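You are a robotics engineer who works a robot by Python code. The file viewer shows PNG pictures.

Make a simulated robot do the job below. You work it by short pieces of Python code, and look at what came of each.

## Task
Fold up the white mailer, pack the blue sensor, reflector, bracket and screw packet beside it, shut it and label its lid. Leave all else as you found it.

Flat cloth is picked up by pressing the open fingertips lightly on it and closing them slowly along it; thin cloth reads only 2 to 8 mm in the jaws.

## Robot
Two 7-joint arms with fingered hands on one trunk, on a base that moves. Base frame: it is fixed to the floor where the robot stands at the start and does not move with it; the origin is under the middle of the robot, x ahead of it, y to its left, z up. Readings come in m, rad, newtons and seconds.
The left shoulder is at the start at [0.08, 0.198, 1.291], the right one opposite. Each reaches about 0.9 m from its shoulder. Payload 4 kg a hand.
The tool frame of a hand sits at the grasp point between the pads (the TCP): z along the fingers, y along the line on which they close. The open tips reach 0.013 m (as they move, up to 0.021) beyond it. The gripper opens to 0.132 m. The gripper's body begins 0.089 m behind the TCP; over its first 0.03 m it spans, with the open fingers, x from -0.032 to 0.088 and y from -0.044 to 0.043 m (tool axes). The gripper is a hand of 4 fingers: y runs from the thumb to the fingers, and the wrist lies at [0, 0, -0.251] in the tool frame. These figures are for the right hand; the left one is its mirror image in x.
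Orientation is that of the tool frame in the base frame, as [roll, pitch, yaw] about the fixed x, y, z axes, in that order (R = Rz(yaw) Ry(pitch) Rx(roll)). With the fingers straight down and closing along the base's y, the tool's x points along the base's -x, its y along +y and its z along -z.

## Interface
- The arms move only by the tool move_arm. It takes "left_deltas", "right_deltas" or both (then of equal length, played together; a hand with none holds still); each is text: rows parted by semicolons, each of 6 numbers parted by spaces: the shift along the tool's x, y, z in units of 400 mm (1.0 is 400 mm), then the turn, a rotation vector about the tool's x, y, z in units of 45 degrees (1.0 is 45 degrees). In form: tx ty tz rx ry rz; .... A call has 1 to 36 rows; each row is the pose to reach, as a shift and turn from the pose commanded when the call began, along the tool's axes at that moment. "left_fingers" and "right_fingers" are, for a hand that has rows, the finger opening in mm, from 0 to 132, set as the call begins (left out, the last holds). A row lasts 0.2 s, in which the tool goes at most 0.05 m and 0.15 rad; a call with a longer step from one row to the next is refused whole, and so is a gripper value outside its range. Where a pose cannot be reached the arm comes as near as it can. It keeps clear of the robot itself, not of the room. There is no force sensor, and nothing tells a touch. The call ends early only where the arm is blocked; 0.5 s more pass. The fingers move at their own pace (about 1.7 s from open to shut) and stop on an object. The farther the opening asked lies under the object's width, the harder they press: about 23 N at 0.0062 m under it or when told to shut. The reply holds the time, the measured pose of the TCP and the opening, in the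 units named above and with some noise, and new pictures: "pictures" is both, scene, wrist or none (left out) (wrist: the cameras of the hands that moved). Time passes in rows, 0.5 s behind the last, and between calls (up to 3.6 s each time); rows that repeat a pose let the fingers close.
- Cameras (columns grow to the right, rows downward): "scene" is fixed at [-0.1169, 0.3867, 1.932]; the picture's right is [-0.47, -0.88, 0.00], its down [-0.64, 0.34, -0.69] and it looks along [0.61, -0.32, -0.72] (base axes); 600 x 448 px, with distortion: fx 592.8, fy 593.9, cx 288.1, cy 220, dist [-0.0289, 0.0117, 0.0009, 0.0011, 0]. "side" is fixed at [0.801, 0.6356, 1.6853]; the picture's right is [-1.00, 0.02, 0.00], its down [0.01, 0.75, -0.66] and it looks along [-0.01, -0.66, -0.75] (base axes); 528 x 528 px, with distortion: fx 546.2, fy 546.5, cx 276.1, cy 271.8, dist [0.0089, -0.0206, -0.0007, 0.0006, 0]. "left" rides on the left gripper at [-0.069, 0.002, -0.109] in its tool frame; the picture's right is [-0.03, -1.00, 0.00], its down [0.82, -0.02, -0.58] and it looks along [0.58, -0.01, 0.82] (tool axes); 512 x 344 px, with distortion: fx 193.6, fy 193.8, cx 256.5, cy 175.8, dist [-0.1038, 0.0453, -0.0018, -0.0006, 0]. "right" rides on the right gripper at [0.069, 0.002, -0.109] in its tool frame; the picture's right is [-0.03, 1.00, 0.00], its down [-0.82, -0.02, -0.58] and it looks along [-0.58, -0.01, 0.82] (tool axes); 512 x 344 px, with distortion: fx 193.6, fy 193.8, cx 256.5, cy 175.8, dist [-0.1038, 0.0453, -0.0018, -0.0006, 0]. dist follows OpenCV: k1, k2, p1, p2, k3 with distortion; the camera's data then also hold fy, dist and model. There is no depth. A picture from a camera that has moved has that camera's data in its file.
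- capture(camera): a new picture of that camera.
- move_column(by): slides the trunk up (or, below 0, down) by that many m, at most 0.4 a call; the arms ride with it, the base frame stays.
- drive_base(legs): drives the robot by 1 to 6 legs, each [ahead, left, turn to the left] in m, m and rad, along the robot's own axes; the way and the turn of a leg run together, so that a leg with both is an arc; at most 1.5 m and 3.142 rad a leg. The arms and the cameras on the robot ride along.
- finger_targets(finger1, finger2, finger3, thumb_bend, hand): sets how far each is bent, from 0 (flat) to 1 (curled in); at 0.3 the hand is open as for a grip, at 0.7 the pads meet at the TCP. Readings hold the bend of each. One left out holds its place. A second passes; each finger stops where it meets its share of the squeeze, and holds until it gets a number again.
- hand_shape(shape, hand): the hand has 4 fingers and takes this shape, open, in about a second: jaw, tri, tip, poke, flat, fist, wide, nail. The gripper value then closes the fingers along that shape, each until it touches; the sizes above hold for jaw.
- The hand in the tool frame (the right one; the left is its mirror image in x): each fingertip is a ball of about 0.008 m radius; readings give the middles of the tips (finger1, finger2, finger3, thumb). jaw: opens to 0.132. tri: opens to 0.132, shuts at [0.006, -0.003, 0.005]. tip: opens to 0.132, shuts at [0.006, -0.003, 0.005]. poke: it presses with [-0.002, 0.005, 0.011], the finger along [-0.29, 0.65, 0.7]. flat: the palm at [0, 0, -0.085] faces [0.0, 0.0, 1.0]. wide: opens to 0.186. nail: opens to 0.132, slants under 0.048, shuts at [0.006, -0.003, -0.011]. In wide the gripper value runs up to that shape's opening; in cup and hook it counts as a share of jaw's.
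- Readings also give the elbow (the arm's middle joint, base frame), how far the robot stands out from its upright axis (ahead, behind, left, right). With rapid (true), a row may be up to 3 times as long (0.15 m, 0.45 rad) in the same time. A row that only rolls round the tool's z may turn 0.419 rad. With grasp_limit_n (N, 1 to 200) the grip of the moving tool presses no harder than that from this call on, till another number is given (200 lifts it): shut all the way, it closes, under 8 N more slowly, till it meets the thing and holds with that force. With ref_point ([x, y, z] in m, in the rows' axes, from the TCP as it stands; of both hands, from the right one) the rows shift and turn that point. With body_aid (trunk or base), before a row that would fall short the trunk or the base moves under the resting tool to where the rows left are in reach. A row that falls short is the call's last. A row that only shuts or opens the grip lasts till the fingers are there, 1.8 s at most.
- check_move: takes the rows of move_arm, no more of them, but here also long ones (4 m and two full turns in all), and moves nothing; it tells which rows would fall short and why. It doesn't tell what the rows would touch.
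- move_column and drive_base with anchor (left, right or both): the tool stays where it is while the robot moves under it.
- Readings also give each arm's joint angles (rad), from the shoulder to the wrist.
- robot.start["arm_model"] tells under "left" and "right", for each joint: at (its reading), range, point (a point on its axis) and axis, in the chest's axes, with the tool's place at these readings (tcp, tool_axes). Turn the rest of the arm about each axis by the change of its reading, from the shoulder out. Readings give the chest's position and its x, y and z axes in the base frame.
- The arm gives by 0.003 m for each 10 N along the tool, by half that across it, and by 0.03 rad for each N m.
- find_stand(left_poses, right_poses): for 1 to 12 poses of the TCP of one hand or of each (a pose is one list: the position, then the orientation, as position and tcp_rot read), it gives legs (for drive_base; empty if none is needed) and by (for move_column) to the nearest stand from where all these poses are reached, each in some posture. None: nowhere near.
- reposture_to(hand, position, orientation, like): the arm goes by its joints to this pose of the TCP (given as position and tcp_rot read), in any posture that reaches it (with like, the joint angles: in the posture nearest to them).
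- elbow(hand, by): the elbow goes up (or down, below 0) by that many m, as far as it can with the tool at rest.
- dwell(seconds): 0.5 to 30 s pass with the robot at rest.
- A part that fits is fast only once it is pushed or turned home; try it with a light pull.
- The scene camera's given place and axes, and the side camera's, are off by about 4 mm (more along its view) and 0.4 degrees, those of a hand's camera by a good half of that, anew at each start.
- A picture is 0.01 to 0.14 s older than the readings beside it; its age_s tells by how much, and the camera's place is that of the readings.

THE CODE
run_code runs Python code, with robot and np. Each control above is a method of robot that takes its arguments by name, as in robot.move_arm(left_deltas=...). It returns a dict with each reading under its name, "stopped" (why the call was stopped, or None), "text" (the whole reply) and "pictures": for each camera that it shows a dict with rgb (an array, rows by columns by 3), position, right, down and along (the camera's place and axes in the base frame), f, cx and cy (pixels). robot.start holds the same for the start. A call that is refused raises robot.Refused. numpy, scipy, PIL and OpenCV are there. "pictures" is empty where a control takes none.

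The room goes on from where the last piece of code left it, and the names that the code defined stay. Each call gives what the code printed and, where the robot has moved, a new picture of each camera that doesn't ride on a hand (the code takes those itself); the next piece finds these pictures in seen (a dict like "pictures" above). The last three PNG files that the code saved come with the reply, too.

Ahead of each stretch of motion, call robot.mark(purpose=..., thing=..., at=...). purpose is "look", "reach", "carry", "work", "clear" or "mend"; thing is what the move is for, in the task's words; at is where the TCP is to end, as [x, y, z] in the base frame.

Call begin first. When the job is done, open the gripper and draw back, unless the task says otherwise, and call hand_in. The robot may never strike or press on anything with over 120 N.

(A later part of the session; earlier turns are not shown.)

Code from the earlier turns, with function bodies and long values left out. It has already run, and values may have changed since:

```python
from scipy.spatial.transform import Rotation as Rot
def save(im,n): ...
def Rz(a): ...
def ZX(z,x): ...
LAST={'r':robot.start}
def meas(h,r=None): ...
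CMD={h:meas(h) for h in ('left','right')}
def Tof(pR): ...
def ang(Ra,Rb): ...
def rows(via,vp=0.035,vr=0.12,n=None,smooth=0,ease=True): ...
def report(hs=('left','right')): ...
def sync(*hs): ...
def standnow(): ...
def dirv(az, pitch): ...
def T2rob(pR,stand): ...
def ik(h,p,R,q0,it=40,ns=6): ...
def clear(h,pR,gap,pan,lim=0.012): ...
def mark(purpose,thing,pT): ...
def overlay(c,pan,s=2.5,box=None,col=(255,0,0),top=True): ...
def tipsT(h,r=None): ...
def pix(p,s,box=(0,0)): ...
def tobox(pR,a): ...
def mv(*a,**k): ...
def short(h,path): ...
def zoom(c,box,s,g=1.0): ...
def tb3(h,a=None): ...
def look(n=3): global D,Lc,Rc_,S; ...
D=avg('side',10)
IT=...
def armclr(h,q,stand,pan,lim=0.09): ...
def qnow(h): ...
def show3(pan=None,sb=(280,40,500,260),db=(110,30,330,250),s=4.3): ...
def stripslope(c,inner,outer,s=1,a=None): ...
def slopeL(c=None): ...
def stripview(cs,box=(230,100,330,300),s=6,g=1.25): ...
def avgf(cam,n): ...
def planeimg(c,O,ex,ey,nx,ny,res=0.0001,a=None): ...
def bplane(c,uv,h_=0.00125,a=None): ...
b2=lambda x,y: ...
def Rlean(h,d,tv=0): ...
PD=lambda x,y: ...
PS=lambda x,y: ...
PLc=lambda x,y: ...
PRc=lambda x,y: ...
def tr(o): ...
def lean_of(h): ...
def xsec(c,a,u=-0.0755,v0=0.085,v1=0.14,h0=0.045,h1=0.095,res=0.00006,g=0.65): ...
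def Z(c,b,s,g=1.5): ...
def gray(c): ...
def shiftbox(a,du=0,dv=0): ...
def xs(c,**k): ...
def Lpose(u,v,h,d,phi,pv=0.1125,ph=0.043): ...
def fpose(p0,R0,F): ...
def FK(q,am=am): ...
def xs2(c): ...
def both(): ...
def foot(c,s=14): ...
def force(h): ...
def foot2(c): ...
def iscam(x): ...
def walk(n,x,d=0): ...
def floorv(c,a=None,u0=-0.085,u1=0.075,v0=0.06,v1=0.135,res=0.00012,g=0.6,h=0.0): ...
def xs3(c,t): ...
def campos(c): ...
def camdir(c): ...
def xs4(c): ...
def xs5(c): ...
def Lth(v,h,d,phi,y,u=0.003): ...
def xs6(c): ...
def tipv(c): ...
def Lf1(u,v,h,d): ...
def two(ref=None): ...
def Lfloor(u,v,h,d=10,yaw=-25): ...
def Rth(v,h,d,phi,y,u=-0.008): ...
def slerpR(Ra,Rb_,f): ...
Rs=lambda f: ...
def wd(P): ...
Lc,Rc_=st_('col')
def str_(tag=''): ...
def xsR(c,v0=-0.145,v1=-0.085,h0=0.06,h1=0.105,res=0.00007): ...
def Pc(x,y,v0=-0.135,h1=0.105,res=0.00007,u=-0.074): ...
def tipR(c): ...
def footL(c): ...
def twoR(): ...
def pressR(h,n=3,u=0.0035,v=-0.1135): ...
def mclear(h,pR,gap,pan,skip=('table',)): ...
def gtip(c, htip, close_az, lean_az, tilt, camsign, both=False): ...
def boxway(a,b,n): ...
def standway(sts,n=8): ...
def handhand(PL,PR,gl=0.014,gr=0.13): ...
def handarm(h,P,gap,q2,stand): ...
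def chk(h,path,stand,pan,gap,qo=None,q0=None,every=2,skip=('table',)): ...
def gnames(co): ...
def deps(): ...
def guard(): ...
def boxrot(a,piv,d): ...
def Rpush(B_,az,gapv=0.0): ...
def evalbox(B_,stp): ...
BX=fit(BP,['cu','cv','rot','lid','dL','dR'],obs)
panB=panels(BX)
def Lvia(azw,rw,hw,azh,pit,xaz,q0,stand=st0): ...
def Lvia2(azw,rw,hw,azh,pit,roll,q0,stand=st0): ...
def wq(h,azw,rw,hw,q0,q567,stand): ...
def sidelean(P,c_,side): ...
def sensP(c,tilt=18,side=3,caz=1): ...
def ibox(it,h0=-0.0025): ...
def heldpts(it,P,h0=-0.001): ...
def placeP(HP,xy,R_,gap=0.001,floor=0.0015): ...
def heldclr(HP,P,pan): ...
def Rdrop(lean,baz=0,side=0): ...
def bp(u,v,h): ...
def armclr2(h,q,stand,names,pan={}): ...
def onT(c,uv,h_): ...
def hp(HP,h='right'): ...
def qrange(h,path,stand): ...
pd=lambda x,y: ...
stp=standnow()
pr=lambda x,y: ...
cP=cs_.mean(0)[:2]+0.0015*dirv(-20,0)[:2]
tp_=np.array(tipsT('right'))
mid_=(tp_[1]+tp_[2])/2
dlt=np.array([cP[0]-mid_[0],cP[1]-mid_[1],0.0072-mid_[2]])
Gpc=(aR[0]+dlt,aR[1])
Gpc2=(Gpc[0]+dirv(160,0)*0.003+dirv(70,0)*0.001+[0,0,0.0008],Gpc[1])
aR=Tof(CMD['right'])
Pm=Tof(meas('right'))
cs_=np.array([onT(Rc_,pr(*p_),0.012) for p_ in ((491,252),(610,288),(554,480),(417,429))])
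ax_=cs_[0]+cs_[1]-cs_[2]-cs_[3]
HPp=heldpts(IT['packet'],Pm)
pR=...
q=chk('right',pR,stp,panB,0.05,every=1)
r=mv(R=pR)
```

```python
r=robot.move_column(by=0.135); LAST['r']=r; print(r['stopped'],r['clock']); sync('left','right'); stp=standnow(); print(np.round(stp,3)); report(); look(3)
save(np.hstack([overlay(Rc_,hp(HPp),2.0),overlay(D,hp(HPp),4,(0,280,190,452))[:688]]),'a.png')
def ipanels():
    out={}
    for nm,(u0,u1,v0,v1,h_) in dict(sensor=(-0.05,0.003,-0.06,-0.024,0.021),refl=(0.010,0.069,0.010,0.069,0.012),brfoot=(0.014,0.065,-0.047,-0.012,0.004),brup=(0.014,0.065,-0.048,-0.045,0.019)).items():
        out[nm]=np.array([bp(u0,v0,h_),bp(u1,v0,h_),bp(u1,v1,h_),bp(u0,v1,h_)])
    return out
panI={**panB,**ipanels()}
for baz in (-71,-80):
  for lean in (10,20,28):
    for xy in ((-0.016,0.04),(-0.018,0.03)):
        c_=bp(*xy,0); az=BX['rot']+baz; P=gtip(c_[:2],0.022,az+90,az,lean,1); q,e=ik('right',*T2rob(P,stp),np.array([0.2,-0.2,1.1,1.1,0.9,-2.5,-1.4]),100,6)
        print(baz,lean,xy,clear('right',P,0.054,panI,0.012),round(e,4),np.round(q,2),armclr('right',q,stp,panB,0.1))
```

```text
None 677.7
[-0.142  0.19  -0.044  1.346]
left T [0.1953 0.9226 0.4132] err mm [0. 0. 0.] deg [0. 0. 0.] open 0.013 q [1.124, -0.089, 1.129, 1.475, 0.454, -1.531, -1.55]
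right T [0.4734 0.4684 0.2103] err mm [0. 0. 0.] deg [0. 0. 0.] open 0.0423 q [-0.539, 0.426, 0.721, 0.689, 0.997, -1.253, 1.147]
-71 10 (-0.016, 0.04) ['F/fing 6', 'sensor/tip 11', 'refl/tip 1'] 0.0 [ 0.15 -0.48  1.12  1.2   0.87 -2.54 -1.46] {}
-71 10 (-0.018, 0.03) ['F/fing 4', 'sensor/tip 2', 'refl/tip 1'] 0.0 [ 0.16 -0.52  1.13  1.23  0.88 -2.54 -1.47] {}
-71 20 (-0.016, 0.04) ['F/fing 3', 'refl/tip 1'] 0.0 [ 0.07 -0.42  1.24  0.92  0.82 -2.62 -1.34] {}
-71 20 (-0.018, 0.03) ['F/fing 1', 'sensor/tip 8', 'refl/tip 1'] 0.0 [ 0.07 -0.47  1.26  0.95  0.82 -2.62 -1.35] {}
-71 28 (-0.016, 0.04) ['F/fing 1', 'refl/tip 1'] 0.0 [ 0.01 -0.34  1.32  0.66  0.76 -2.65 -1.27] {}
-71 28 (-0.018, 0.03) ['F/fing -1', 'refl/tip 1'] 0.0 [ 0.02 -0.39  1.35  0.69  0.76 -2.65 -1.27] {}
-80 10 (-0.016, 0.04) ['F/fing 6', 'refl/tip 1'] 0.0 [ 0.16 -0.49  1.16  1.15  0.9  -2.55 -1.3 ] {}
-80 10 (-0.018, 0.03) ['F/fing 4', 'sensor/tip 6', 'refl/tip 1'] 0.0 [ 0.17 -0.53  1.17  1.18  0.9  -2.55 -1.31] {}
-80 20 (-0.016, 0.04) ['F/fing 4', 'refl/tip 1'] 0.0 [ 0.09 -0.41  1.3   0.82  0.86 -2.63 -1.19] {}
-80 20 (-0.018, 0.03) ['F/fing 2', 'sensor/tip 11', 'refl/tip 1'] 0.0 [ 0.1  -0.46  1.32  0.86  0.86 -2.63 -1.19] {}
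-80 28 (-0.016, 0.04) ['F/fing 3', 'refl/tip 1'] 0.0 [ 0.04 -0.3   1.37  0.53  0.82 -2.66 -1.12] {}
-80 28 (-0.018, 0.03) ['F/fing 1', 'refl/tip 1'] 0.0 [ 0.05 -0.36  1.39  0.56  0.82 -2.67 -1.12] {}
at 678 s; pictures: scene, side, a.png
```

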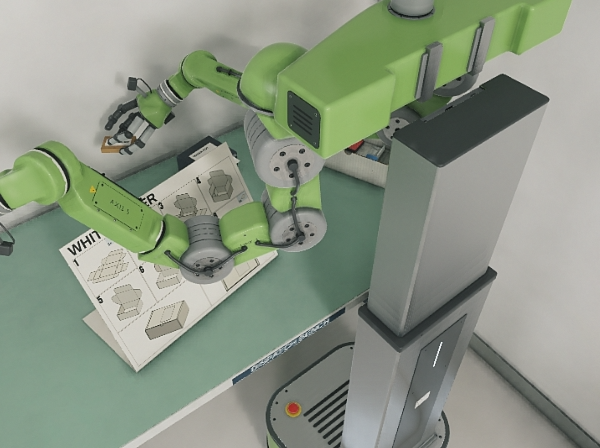

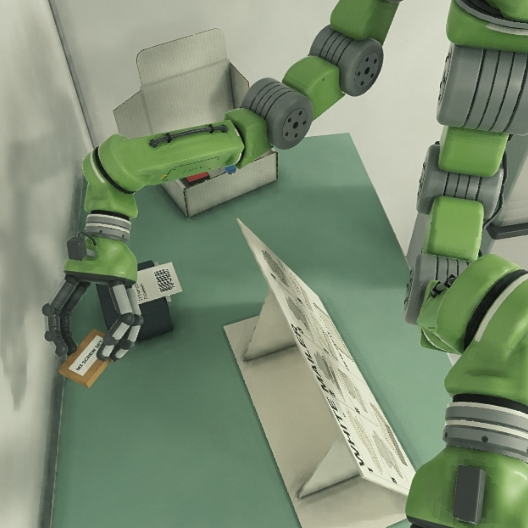

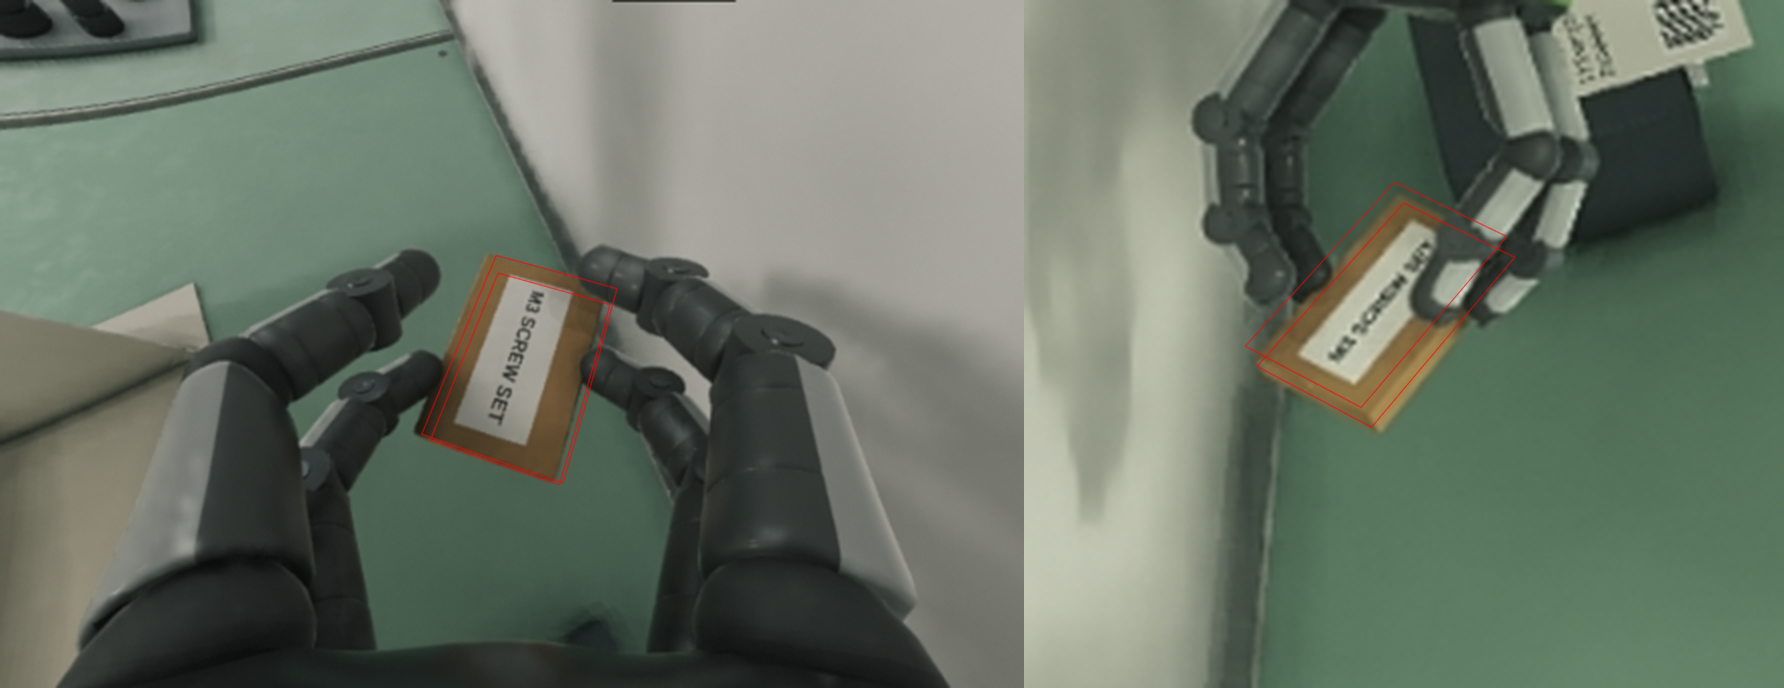

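```python
def Rvt(azc,taz,tilt):  # right hand upright with its camera toward azc, then fingers tipped toward taz
    R0=ZX(np.array([0,0,-1.]),dirv(azc,0)); ax=np.cross([0,0,-1.],dirv(taz,0)); return Rot.from_rotvec(ax*np.radians(tilt)).as_matrix()@R0
aR=Tof(CMD['right']); azF=BX['rot']-74+360
Pf=gtip(bp(-0.016,0.04,0)[:2],0.022,azF+90,azF,15,1); print(np.degrees(ang(Pf[1],Rvt(azF,azF,15))),np.degrees(ang(aR[1],Rvt(70,70,57))))
X=HPp@Pf[1].T+Pf[0]; print(np.round((X-[BX['cu'],BX['cv'],0])@Rz(BX['rot']),3))
hov=(Pf[0]+[0,0,0.026],Rvt(azF,azF,12))
via=[aR,(np.array([0.445,0.28,0.175]),Rvt(100,60,30)),(np.array([0.385,0.08,0.155]),Rvt(160,25,12)),(bp(-0.01,0.06,0.145),Rvt(205,0,7)),(bp(-0.008,0.03,0.10),Rvt(azF,azF,1)),hov]
pR=rows(via,0.04,0.125,smooth=8); print(len(pR))
q=chk('right',pR,stp,panI,0.05,every=1); print([heldclr(HPp,P,panI) for P in pR]); print(short('right',pR)); guard()
```

```text
7.11955581019285e-15 0.23049127779599624
[[ 0.001  0.007 -0.006]
 [-0.048  0.006  0.005]
 [-0.038  0.064  0.053]
 [ 0.011  0.065  0.042]
 [-0.001  0.015 -0.016]
 [-0.05   0.014 -0.004]
 [-0.041  0.072  0.043]
 [ 0.008  0.073  0.032]]
27
0 [0.471 0.453 0.207] e0.000 [-0.5, 0.4, 0.7, 0.7, 1.0, -1.3, 1.1] d0.56 (0.083, 'bwall/fing') {} 
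1 [0.466 0.422 0.202] e0.000 [-0.5, 0.4, 0.7, 0.8, 1.0, -1.5, 1.1] d0.54 (0.087, 'bwall/fing') {} 
2 [0.462 0.391 0.196] e0.000 [-0.5, 0.3, 0.7, 0.9, 1.0, -1.6, 1.1] d0.53 (0.091, 'bwall/fing') {} 
3 [0.457 0.36  0.19 ] e0.000 [-0.4, 0.3, 0.8, 0.9, 1.0, -1.8, 1.1] d0.52 (0.094, 'bwall/fing') {} 
4 [0.452 0.329 0.184] e0.000 [-0.4, 0.3, 0.8, 1.0, 1.0, -1.9, 1.1] d0.51 (0.082, 'disp/tip') {} 
5 [0.448 0.298 0.178] e0.000 [-0.4, 0.2, 0.8, 1.0, 1.0, -2.0, 1.0] d0.50 (0.075, 'label/tip') {} 
6 [0.442 0.271 0.174] e0.000 [-0.4, 0.2, 0.8, 1.1, 1.0, -2.1, 0.9] d0.49 (0.071, 'label/tip') {} 
7 [0.436 0.249 0.172] e0.000 [-0.3, 0.2, 0.8, 1.1, 1.1, -2.2, 0.9] d0.48 (0.07, 'label/tip') {} 
8 [0.429 0.227 0.17 ] e0.000 [-0.3, 0.2, 0.9, 1.1, 1.1, -2.3, 0.8] d0.48 (0.069, 'label/tip') {} 
9 [0.423 0.206 0.168] e0.000 [-0.3, 0.1, 0.9, 1.1, 1.1, -2.3, 0.7] d0.47 (0.071, 'disp/tip') {} 
10 [0.416 0.184 0.165] e0.000 [-0.3, 0.1, 0.9, 1.1, 1.2, -2.4, 0.6] d0.46 (0.075, 'disp3/tip') {} 
11 [0.41  0.163 0.163] e0.000 [-0.2, 0.0, 1.0, 1.1, 1.2, -2.5, 0.5] d0.45 (0.081, 'disp/tip') {} 
12 [0.403 0.141 0.161] e0.000 [-0.2, 0.0, 1.0, 1.1, 1.2, -2.5, 0.4] d0.45 (0.086, 'disp/tip') {} 
13 [0.397 0.12  0.159] e0.000 [-0.2, -0.1, 1.1, 1.2, 1.1, -2.5, 0.3] d0.44 (0.087, 'disp/tip') {} 
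14 [0.391 0.099 0.157] e0.000 [-0.2, -0.1, 1.1, 1.2, 1.1, -2.5, 0.1] d0.43 (0.094, 'disp3/tip') {} 
15 [0.382 0.076 0.155] e0.000 [-0.1, -0.2, 1.1, 1.2, 1.1, -2.6, -0.0] d0.42 (0.077, 'oL/tip') {} 
16 [0.368 0.052 0.153] e0.000 [-0.1, -0.3, 1.2, 1.2, 1.1, -2.6, -0.2] d0.40 (0.062, 'oL/tip') {} 
17 [0.353 0.028 0.152] e0.000 [-0.0, -0.3, 1.3, 1.2, 1.1, -2.6, -0.3] d0.39 (0.054, 'oL/tip') {} 
18 [0.338 0.004 0.15 ] e0.000 [0.0, -0.4, 1.3, 1.2, 1.1, -2.6, -0.5] d0.38 (0.052, 'iL/tip') {} 
19 [ 0.324 -0.02   0.149] e0.000 [0.1, -0.5, 1.4, 1.2, 1.1, -2.6, -0.7] d0.37 (0.054, 'F/tip') {} 
20 [ 0.309 -0.044  0.147] e0.000 [0.1, -0.5, 1.4, 1.3, 1.1, -2.6, -0.8] d0.36 (0.053, 'F/tip') {} 
21 [ 0.294 -0.067  0.144] e0.000 [0.2, -0.6, 1.4, 1.3, 1.1, -2.6, -1.0] d0.35 (0.056, 'iL/tip') {} 
22 [ 0.28  -0.081  0.131] e0.000 [0.2, -0.6, 1.4, 1.3, 1.1, -2.7, -1.2] d0.35 (0.044, 'lid/fing') {} 
23 [ 0.267 -0.087  0.11 ] e0.000 [0.2, -0.6, 1.4, 1.2, 1.1, -2.6, -1.3] d0.36 (0.035, 'F/tip') {} 
24 [ 0.258 -0.089  0.082] e0.000 [0.2, -0.6, 1.4, 1.1, 1.0, -2.6, -1.4] d0.38 (0.021, 'F/dist') {} 
25 [ 0.256 -0.089  0.066] e0.000 [0.2, -0.6, 1.3, 1.1, 0.9, -2.6, -1.4] d0.40 (0.013, 'F/fing') {} 
26 [ 0.254 -0.089  0.057] e0.000 [0.1, -0.5, 1.3, 1.0, 0.9, -2.6, -1.4] d0.41 (0.01, 'F/fing') {} 
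[(0.085, 'bwall'), (0.088, 'bwall'), (0.091, 'bwall'), (0.094, 'bwall'), (0.08, 'disp'), (0.063, 'disp'), (0.056, 'label'), (0.052, 'label'), (0.049, 'label'), (0.047, 'label'), (0.046, 'disp'), (0.05, 'disp'), (0.063, 'disp'), (0.077, 'disp'), (0.086, 'disp'), (0.098, 'disp'), (0.071, 'oL'), (0.047, 'oL'), (0.031, 'oL'), (0.021, 'oL'), (0.023, 'iL'), (0.039, 'F'), (0.036, 'F'), (0.031, 'F'), (0.024, 'refl'), (0.013, 'refl'), (0.012, 'refl')]
every row is in reach
at 678 s; pictures: scene, side
```

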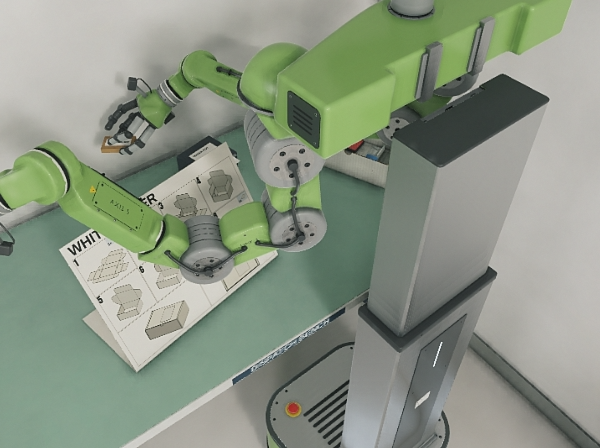

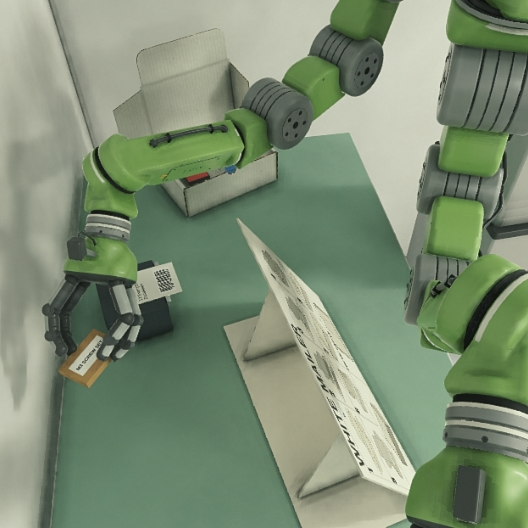

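```python
r=mv(R=pR); look(3); print(tb3('right'))
save(np.hstack([overlay(Rc_,{**panI,**hp(HPp)},2.0),zoom(D,(140,100,280,225),5.6)[:688]]),'a.png')
```

```text
TEXT ["right joints allow a turn about the tool's z of: [4.538, -1.745]"]
rows 27 clock 684.3
right T [ 0.2531 -0.0864  0.0576] err mm [-1.3  2.4  0.1] deg [ 0.1  0.1 -0.2] open 0.0418 q [0.131, -0.414, 1.066, 1.265, 1.133, -2.862, -1.124]
[[-0.0355 -0.0014  0.056 ]
 [-0.0496  0.0315  0.0485]
 [ 0.0109  0.0482  0.0498]
 [ 0.0179  0.0128  0.0561]]
at 684 s; pictures: scene, side, a.png
```

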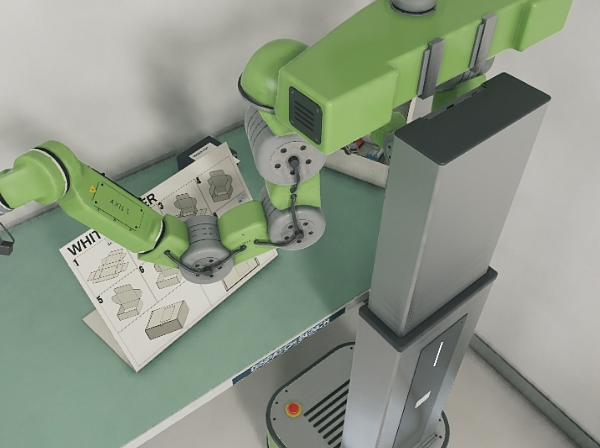

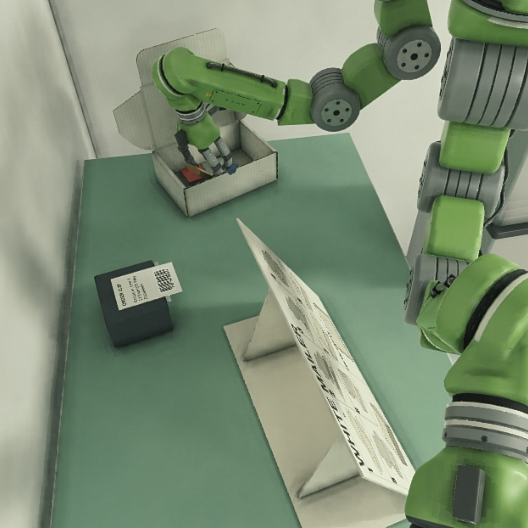

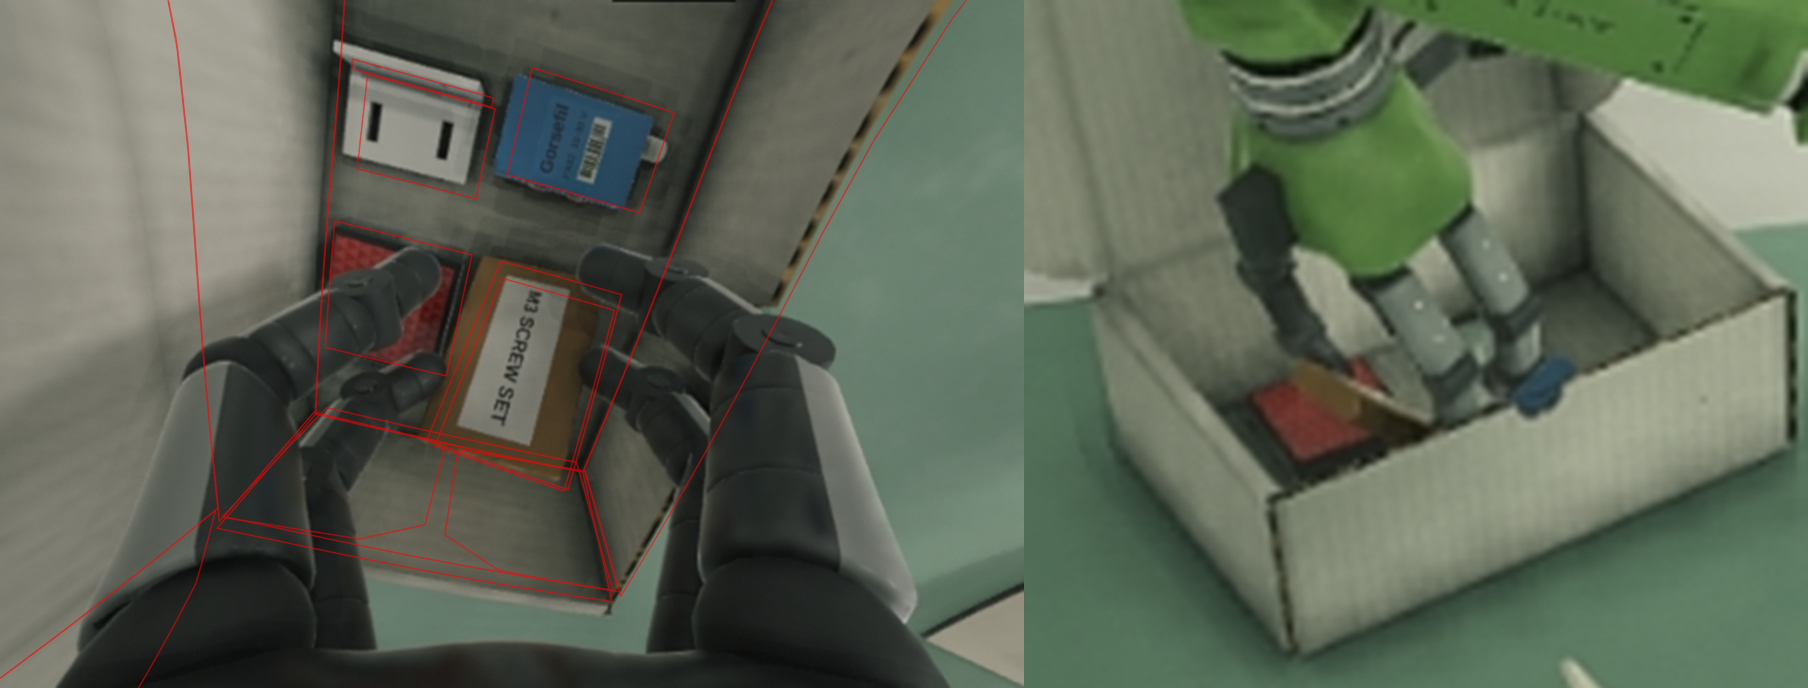

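```python
aR=Tof(CMD['right']); Pf2=(aR[0]+[0,0,-0.0275]+dirv(BX['rot'],0)*0.002,Rvt(azF,azF,11))
pR=rows([aR,Pf2],0.006,0.1,n=6); print(short('right',pR))
r=mv(R=pR,grasp_limit_n=6); look(3); print(tb3('right'),force('right'))
save(np.hstack([overlay(Rc_,panB,2.0),zoom(D,(140,100,280,225),5.6)[:688]]),'a.png')
```

```text
every row is in reach
TEXT ["right joints allow a turn about the tool's z of: [4.189, -1.745]"]
rows 6 clock 686.0
right T [ 0.2537 -0.087   0.0302] err mm [-1.4  3.6  0.2] deg [-0.  -0.1 -0.2] open 0.0395 q [0.141, -0.403, 0.984, 1.278, 0.939, -2.628, -1.33]
[[-0.0347 -0.001   0.0282]
 [-0.0416  0.0341  0.023 ]
 [ 0.0067  0.0483  0.0223]
 [ 0.0186  0.0131  0.0284]] (array([26.,  0., -0.]), array([-0.1,  0.1,  0.2]))
at 686 s; pictures: scene, side, a.png
```

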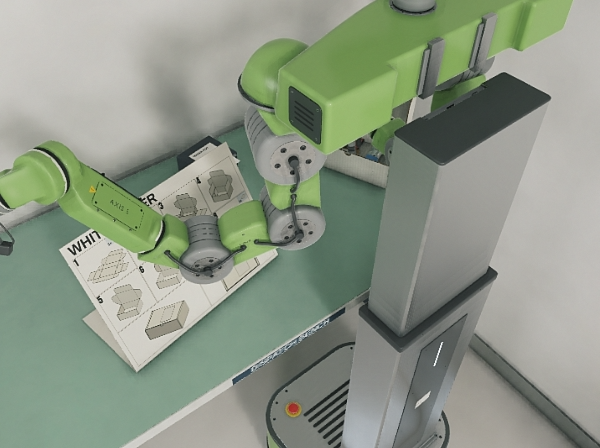

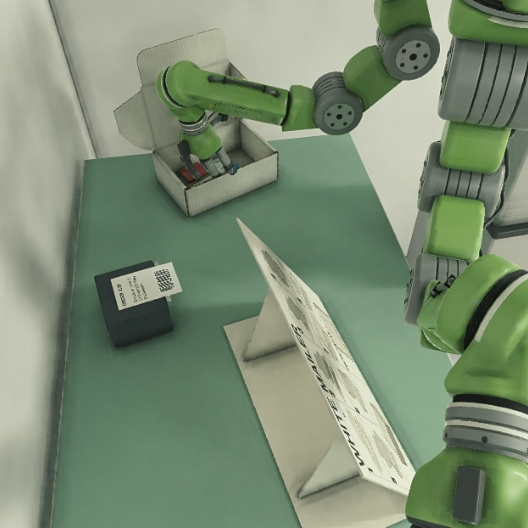

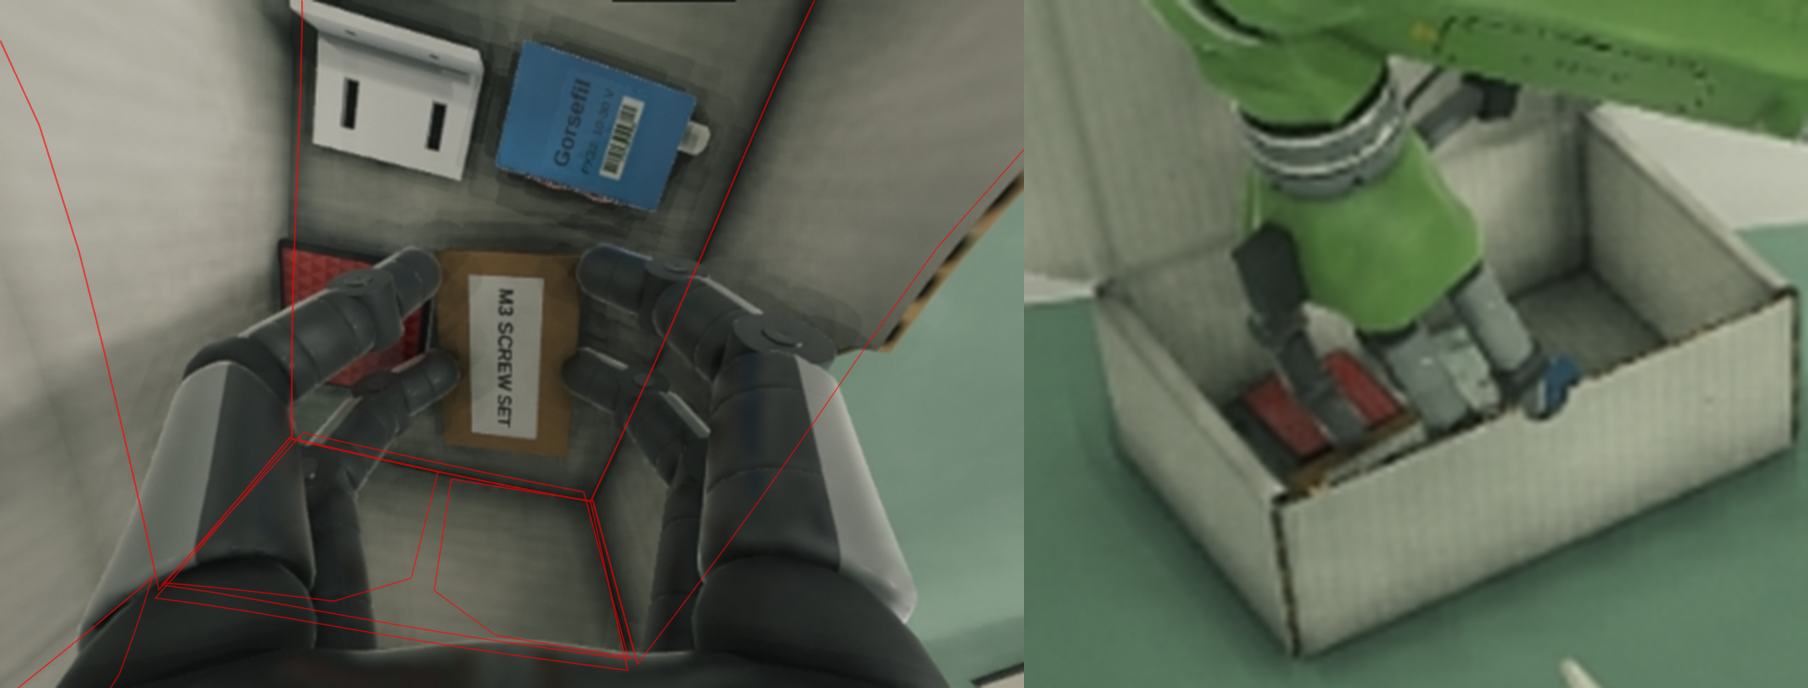

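```python
import time, inspect
guard()
look(3)
show3(panB)
print(Tof(meas('right'))[0], tipsT('right'))
```

```text
[ 0.2537 -0.087   0.0302] [[ 0.2221 -0.0766  0.0282]
 [ 0.2522 -0.0573  0.023 ]
 [ 0.2832 -0.097   0.0223]
 [ 0.2549 -0.121   0.0284]]
at 686 s; pictures: a.png, b.png
```

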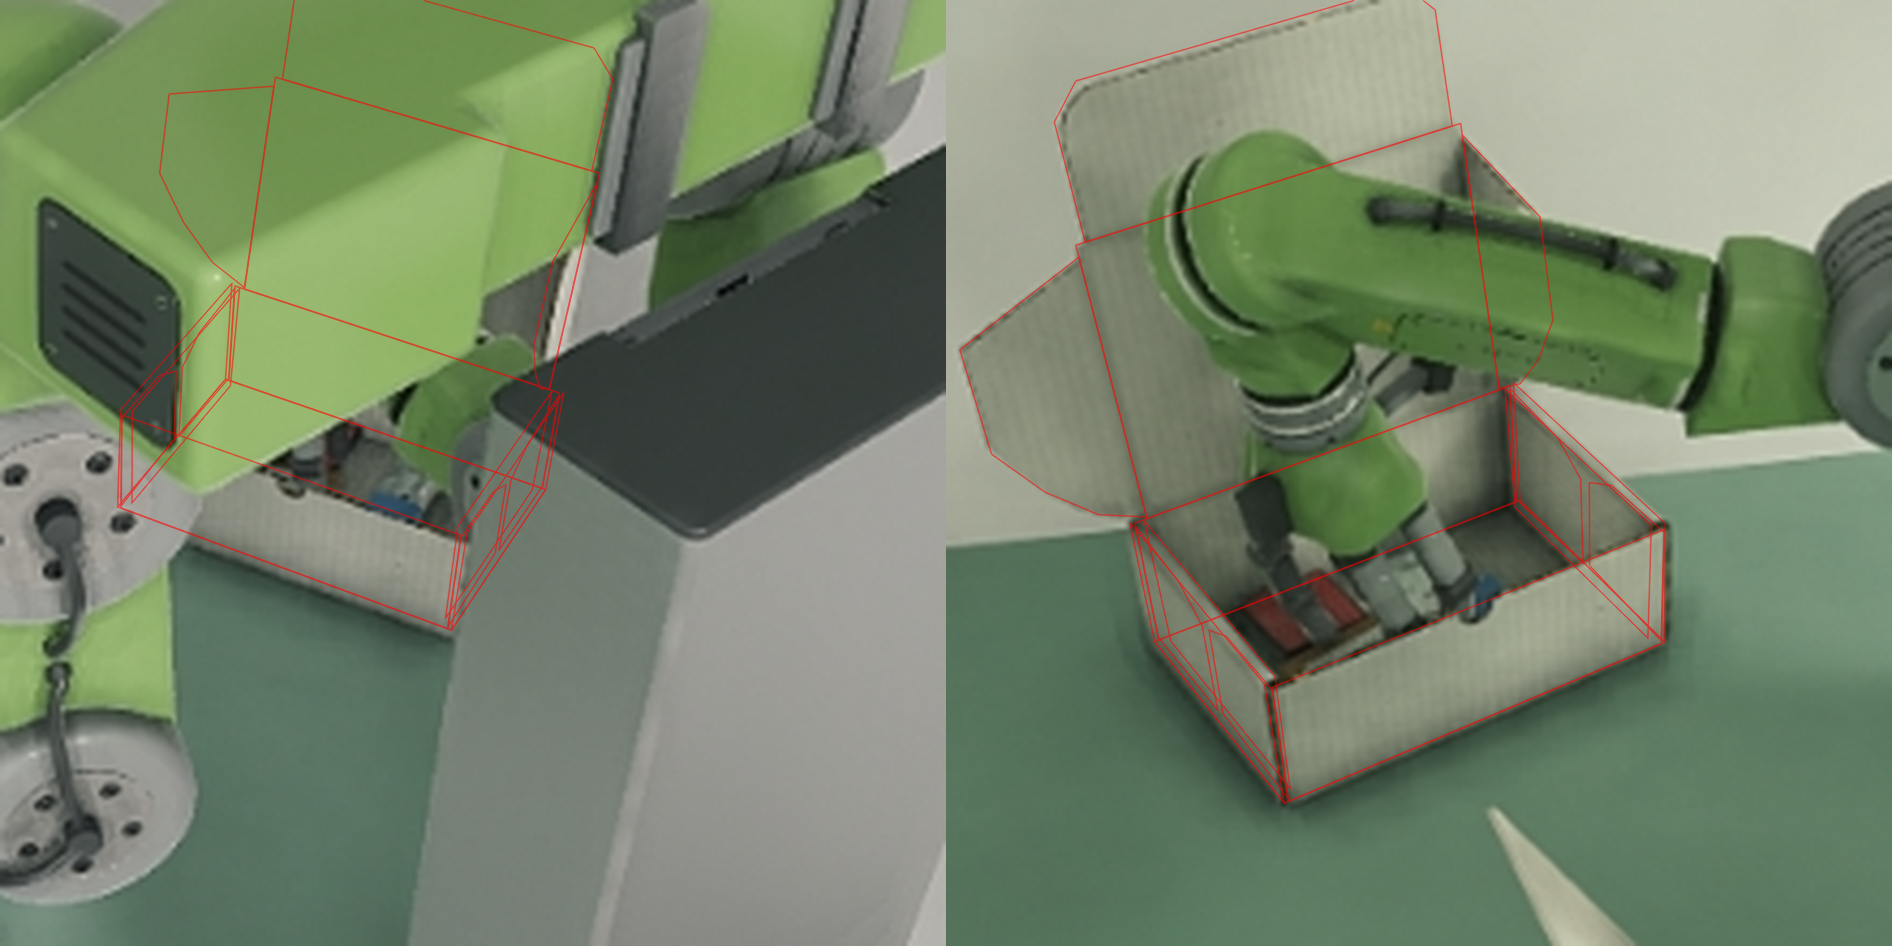

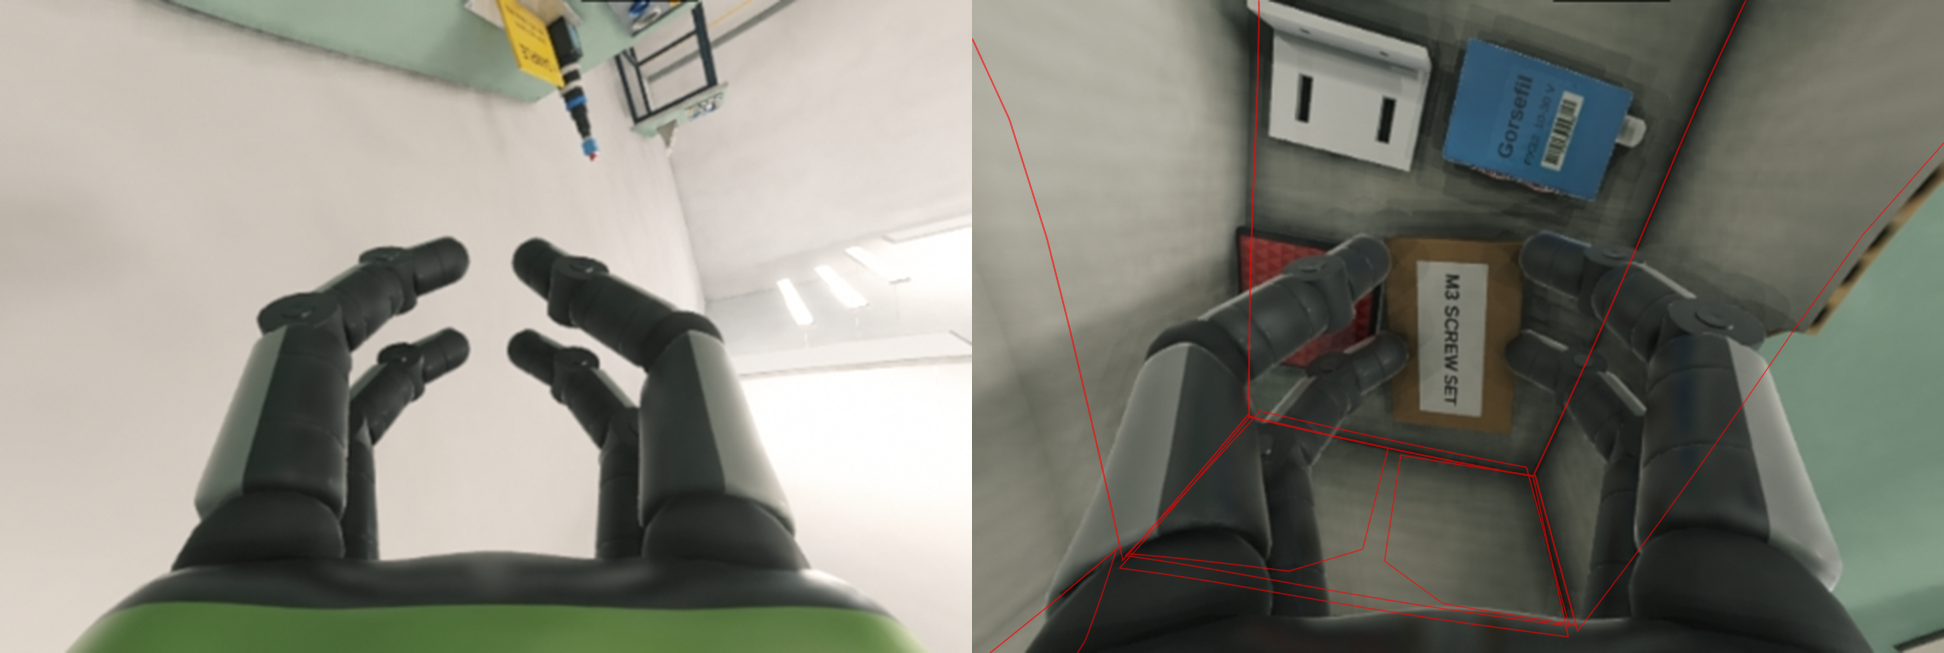

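```python
stp=standnow(); print(stp)
P0=Tof(CMD['right']); print(P0[0], np.round(tobox(P0,BX)[0],4))
ub=dirv(BX['rot'],0)
P1=(P0[0]+ub*0.003+[0,0,0.012],P0[1])
P2=(P0[0]+ub*0.004+[0,0,0.06],Rvt(azF,azF,5))
P3=(P0[0]+ub*0.0+[0,0,0.115],Rvt(azF,azF,-4))
pathR=rows([P0,P1,P2,P3],0.028,0.1,smooth=3)
q=chk('right',pathR,stp,{**panB,**panI},0.048,every=1)
print(short('right',pathR))
print(clear('right',P0,0.041,panB),clear('right',P0,0.048,panB))
```

```text
(np.float64(-0.14339989681311988), np.float64(0.1910354847718658), np.float64(-0.043989595287919854), np.float64(1.3521))
[ 0.2551 -0.0906  0.03  ] [-0.0096  0.0245  0.03  ]
0 [ 0.256 -0.093  0.043] e0.000 [0.2, -0.5, 1.1, 1.2, 0.9, -2.6, -1.4] d0.42 (0.012, 'F/fing') {} 
1 [ 0.256 -0.094  0.069] e0.000 [0.2, -0.5, 1.3, 1.2, 1.0, -2.6, -1.4] d0.40 (0.02, 'F/fing') {} 
2 [ 0.256 -0.094  0.095] e0.000 [0.2, -0.6, 1.4, 1.2, 1.0, -2.6, -1.4] d0.38 (0.031, 'F/dist') {} 
3 [ 0.256 -0.092  0.121] e0.000 [0.3, -0.7, 1.5, 1.2, 1.1, -2.7, -1.4] d0.36 (0.039, 'lid/fing') {} 
4 [ 0.255 -0.091  0.137] e0.000 [0.3, -0.7, 1.5, 1.2, 1.2, -2.7, -1.3] d0.34 (0.042, 'lid/fing') {} 
5 [ 0.255 -0.091  0.145] e0.000 [0.3, -0.7, 1.5, 1.3, 1.2, -2.7, -1.3] d0.34 (0.044, 'lid/fing') {} 
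every row is in reach
['F/fing 10'] ['F/fing 8']
at 686 s; pictures: scene, side
```

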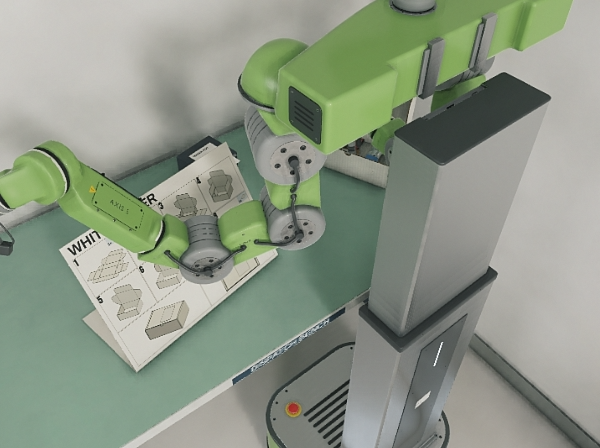

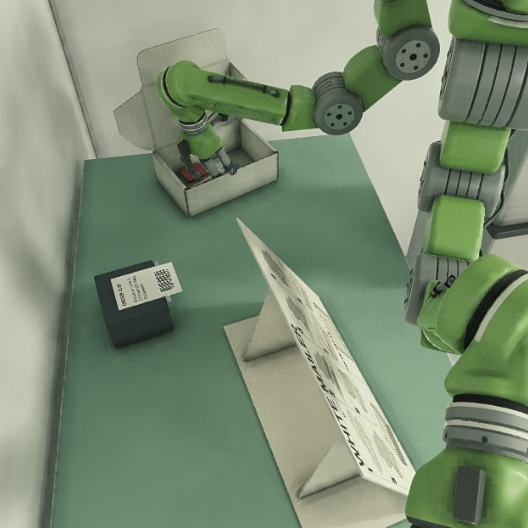

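```python
mark('clear','screw packet',P3[0])
r=mv(R=[P0]+pathR,rf=49,grasp_limit_n=200)
look(3); show3(panB)
```

```text
TEXT ["right joints allow a turn about the tool's z of: [0.0, -1.745]"]
rows 7 clock 688.6
right T [ 0.2551 -0.0899  0.1454] err mm [-0.1  0.7  0.4] deg [ 0.4 -0.  -0.1] open 0.0462 q [0.298, -0.705, 1.48, 1.306, 1.293, -2.784, -1.269]
at 689 s; pictures: scene, side, a.png, b.png
```

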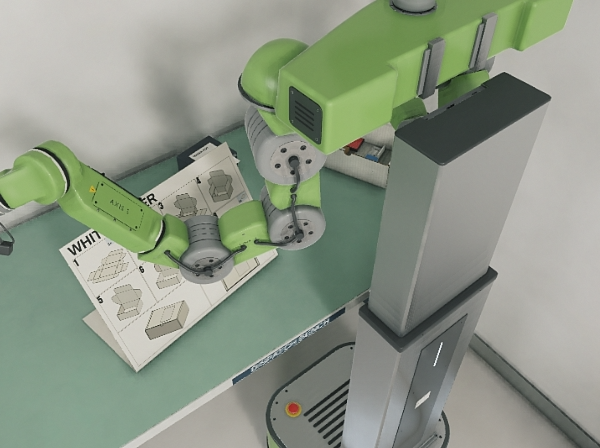

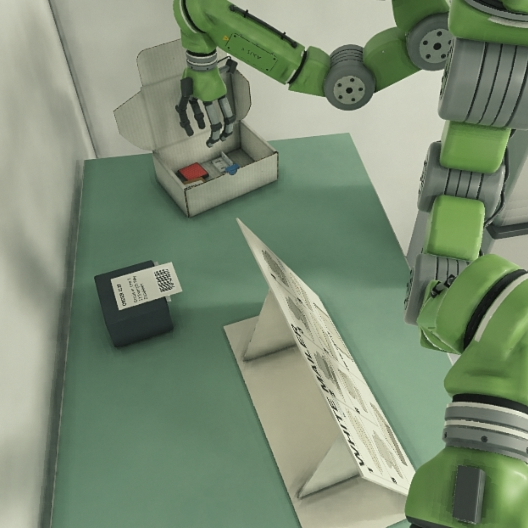

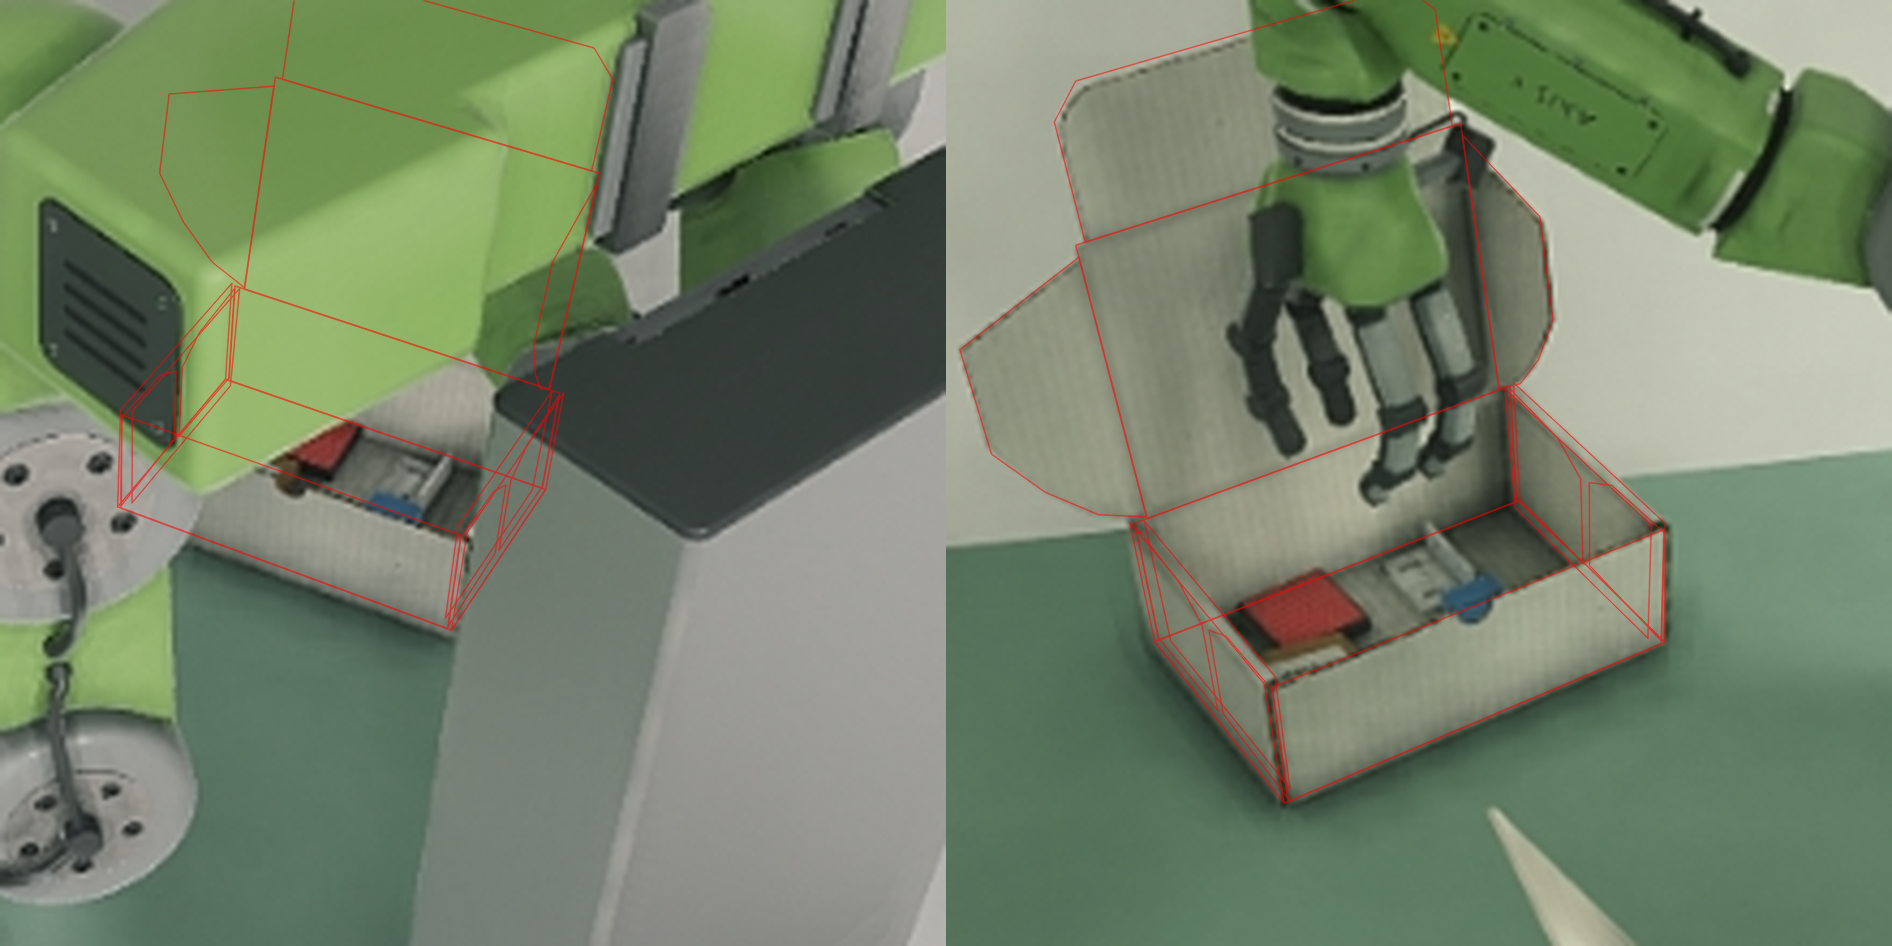

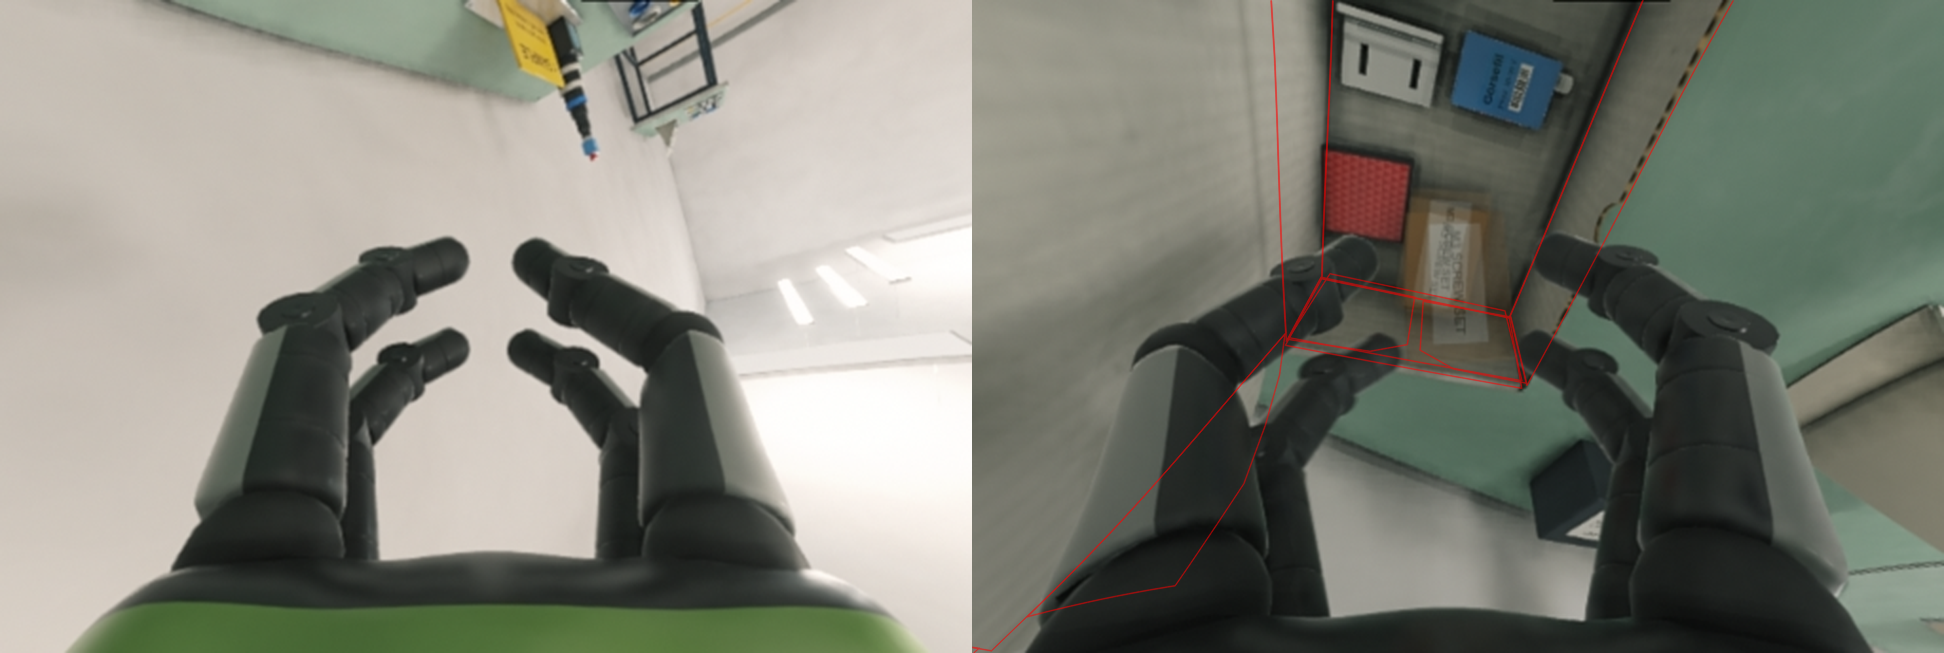

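```python
look(3)
save(zoom(Rc_,(130,0,400,230),5),'a.png'); save(zoom(D,(140,110,290,230),9),'b.png')
print(tipsT('right'))
```

```text
[[ 0.2224 -0.0753  0.1388]
 [ 0.2528 -0.0566  0.142 ]
 [ 0.2859 -0.0995  0.1428]
 [ 0.2598 -0.1274  0.1386]]
at 689 s; pictures: a.png, b.png
```

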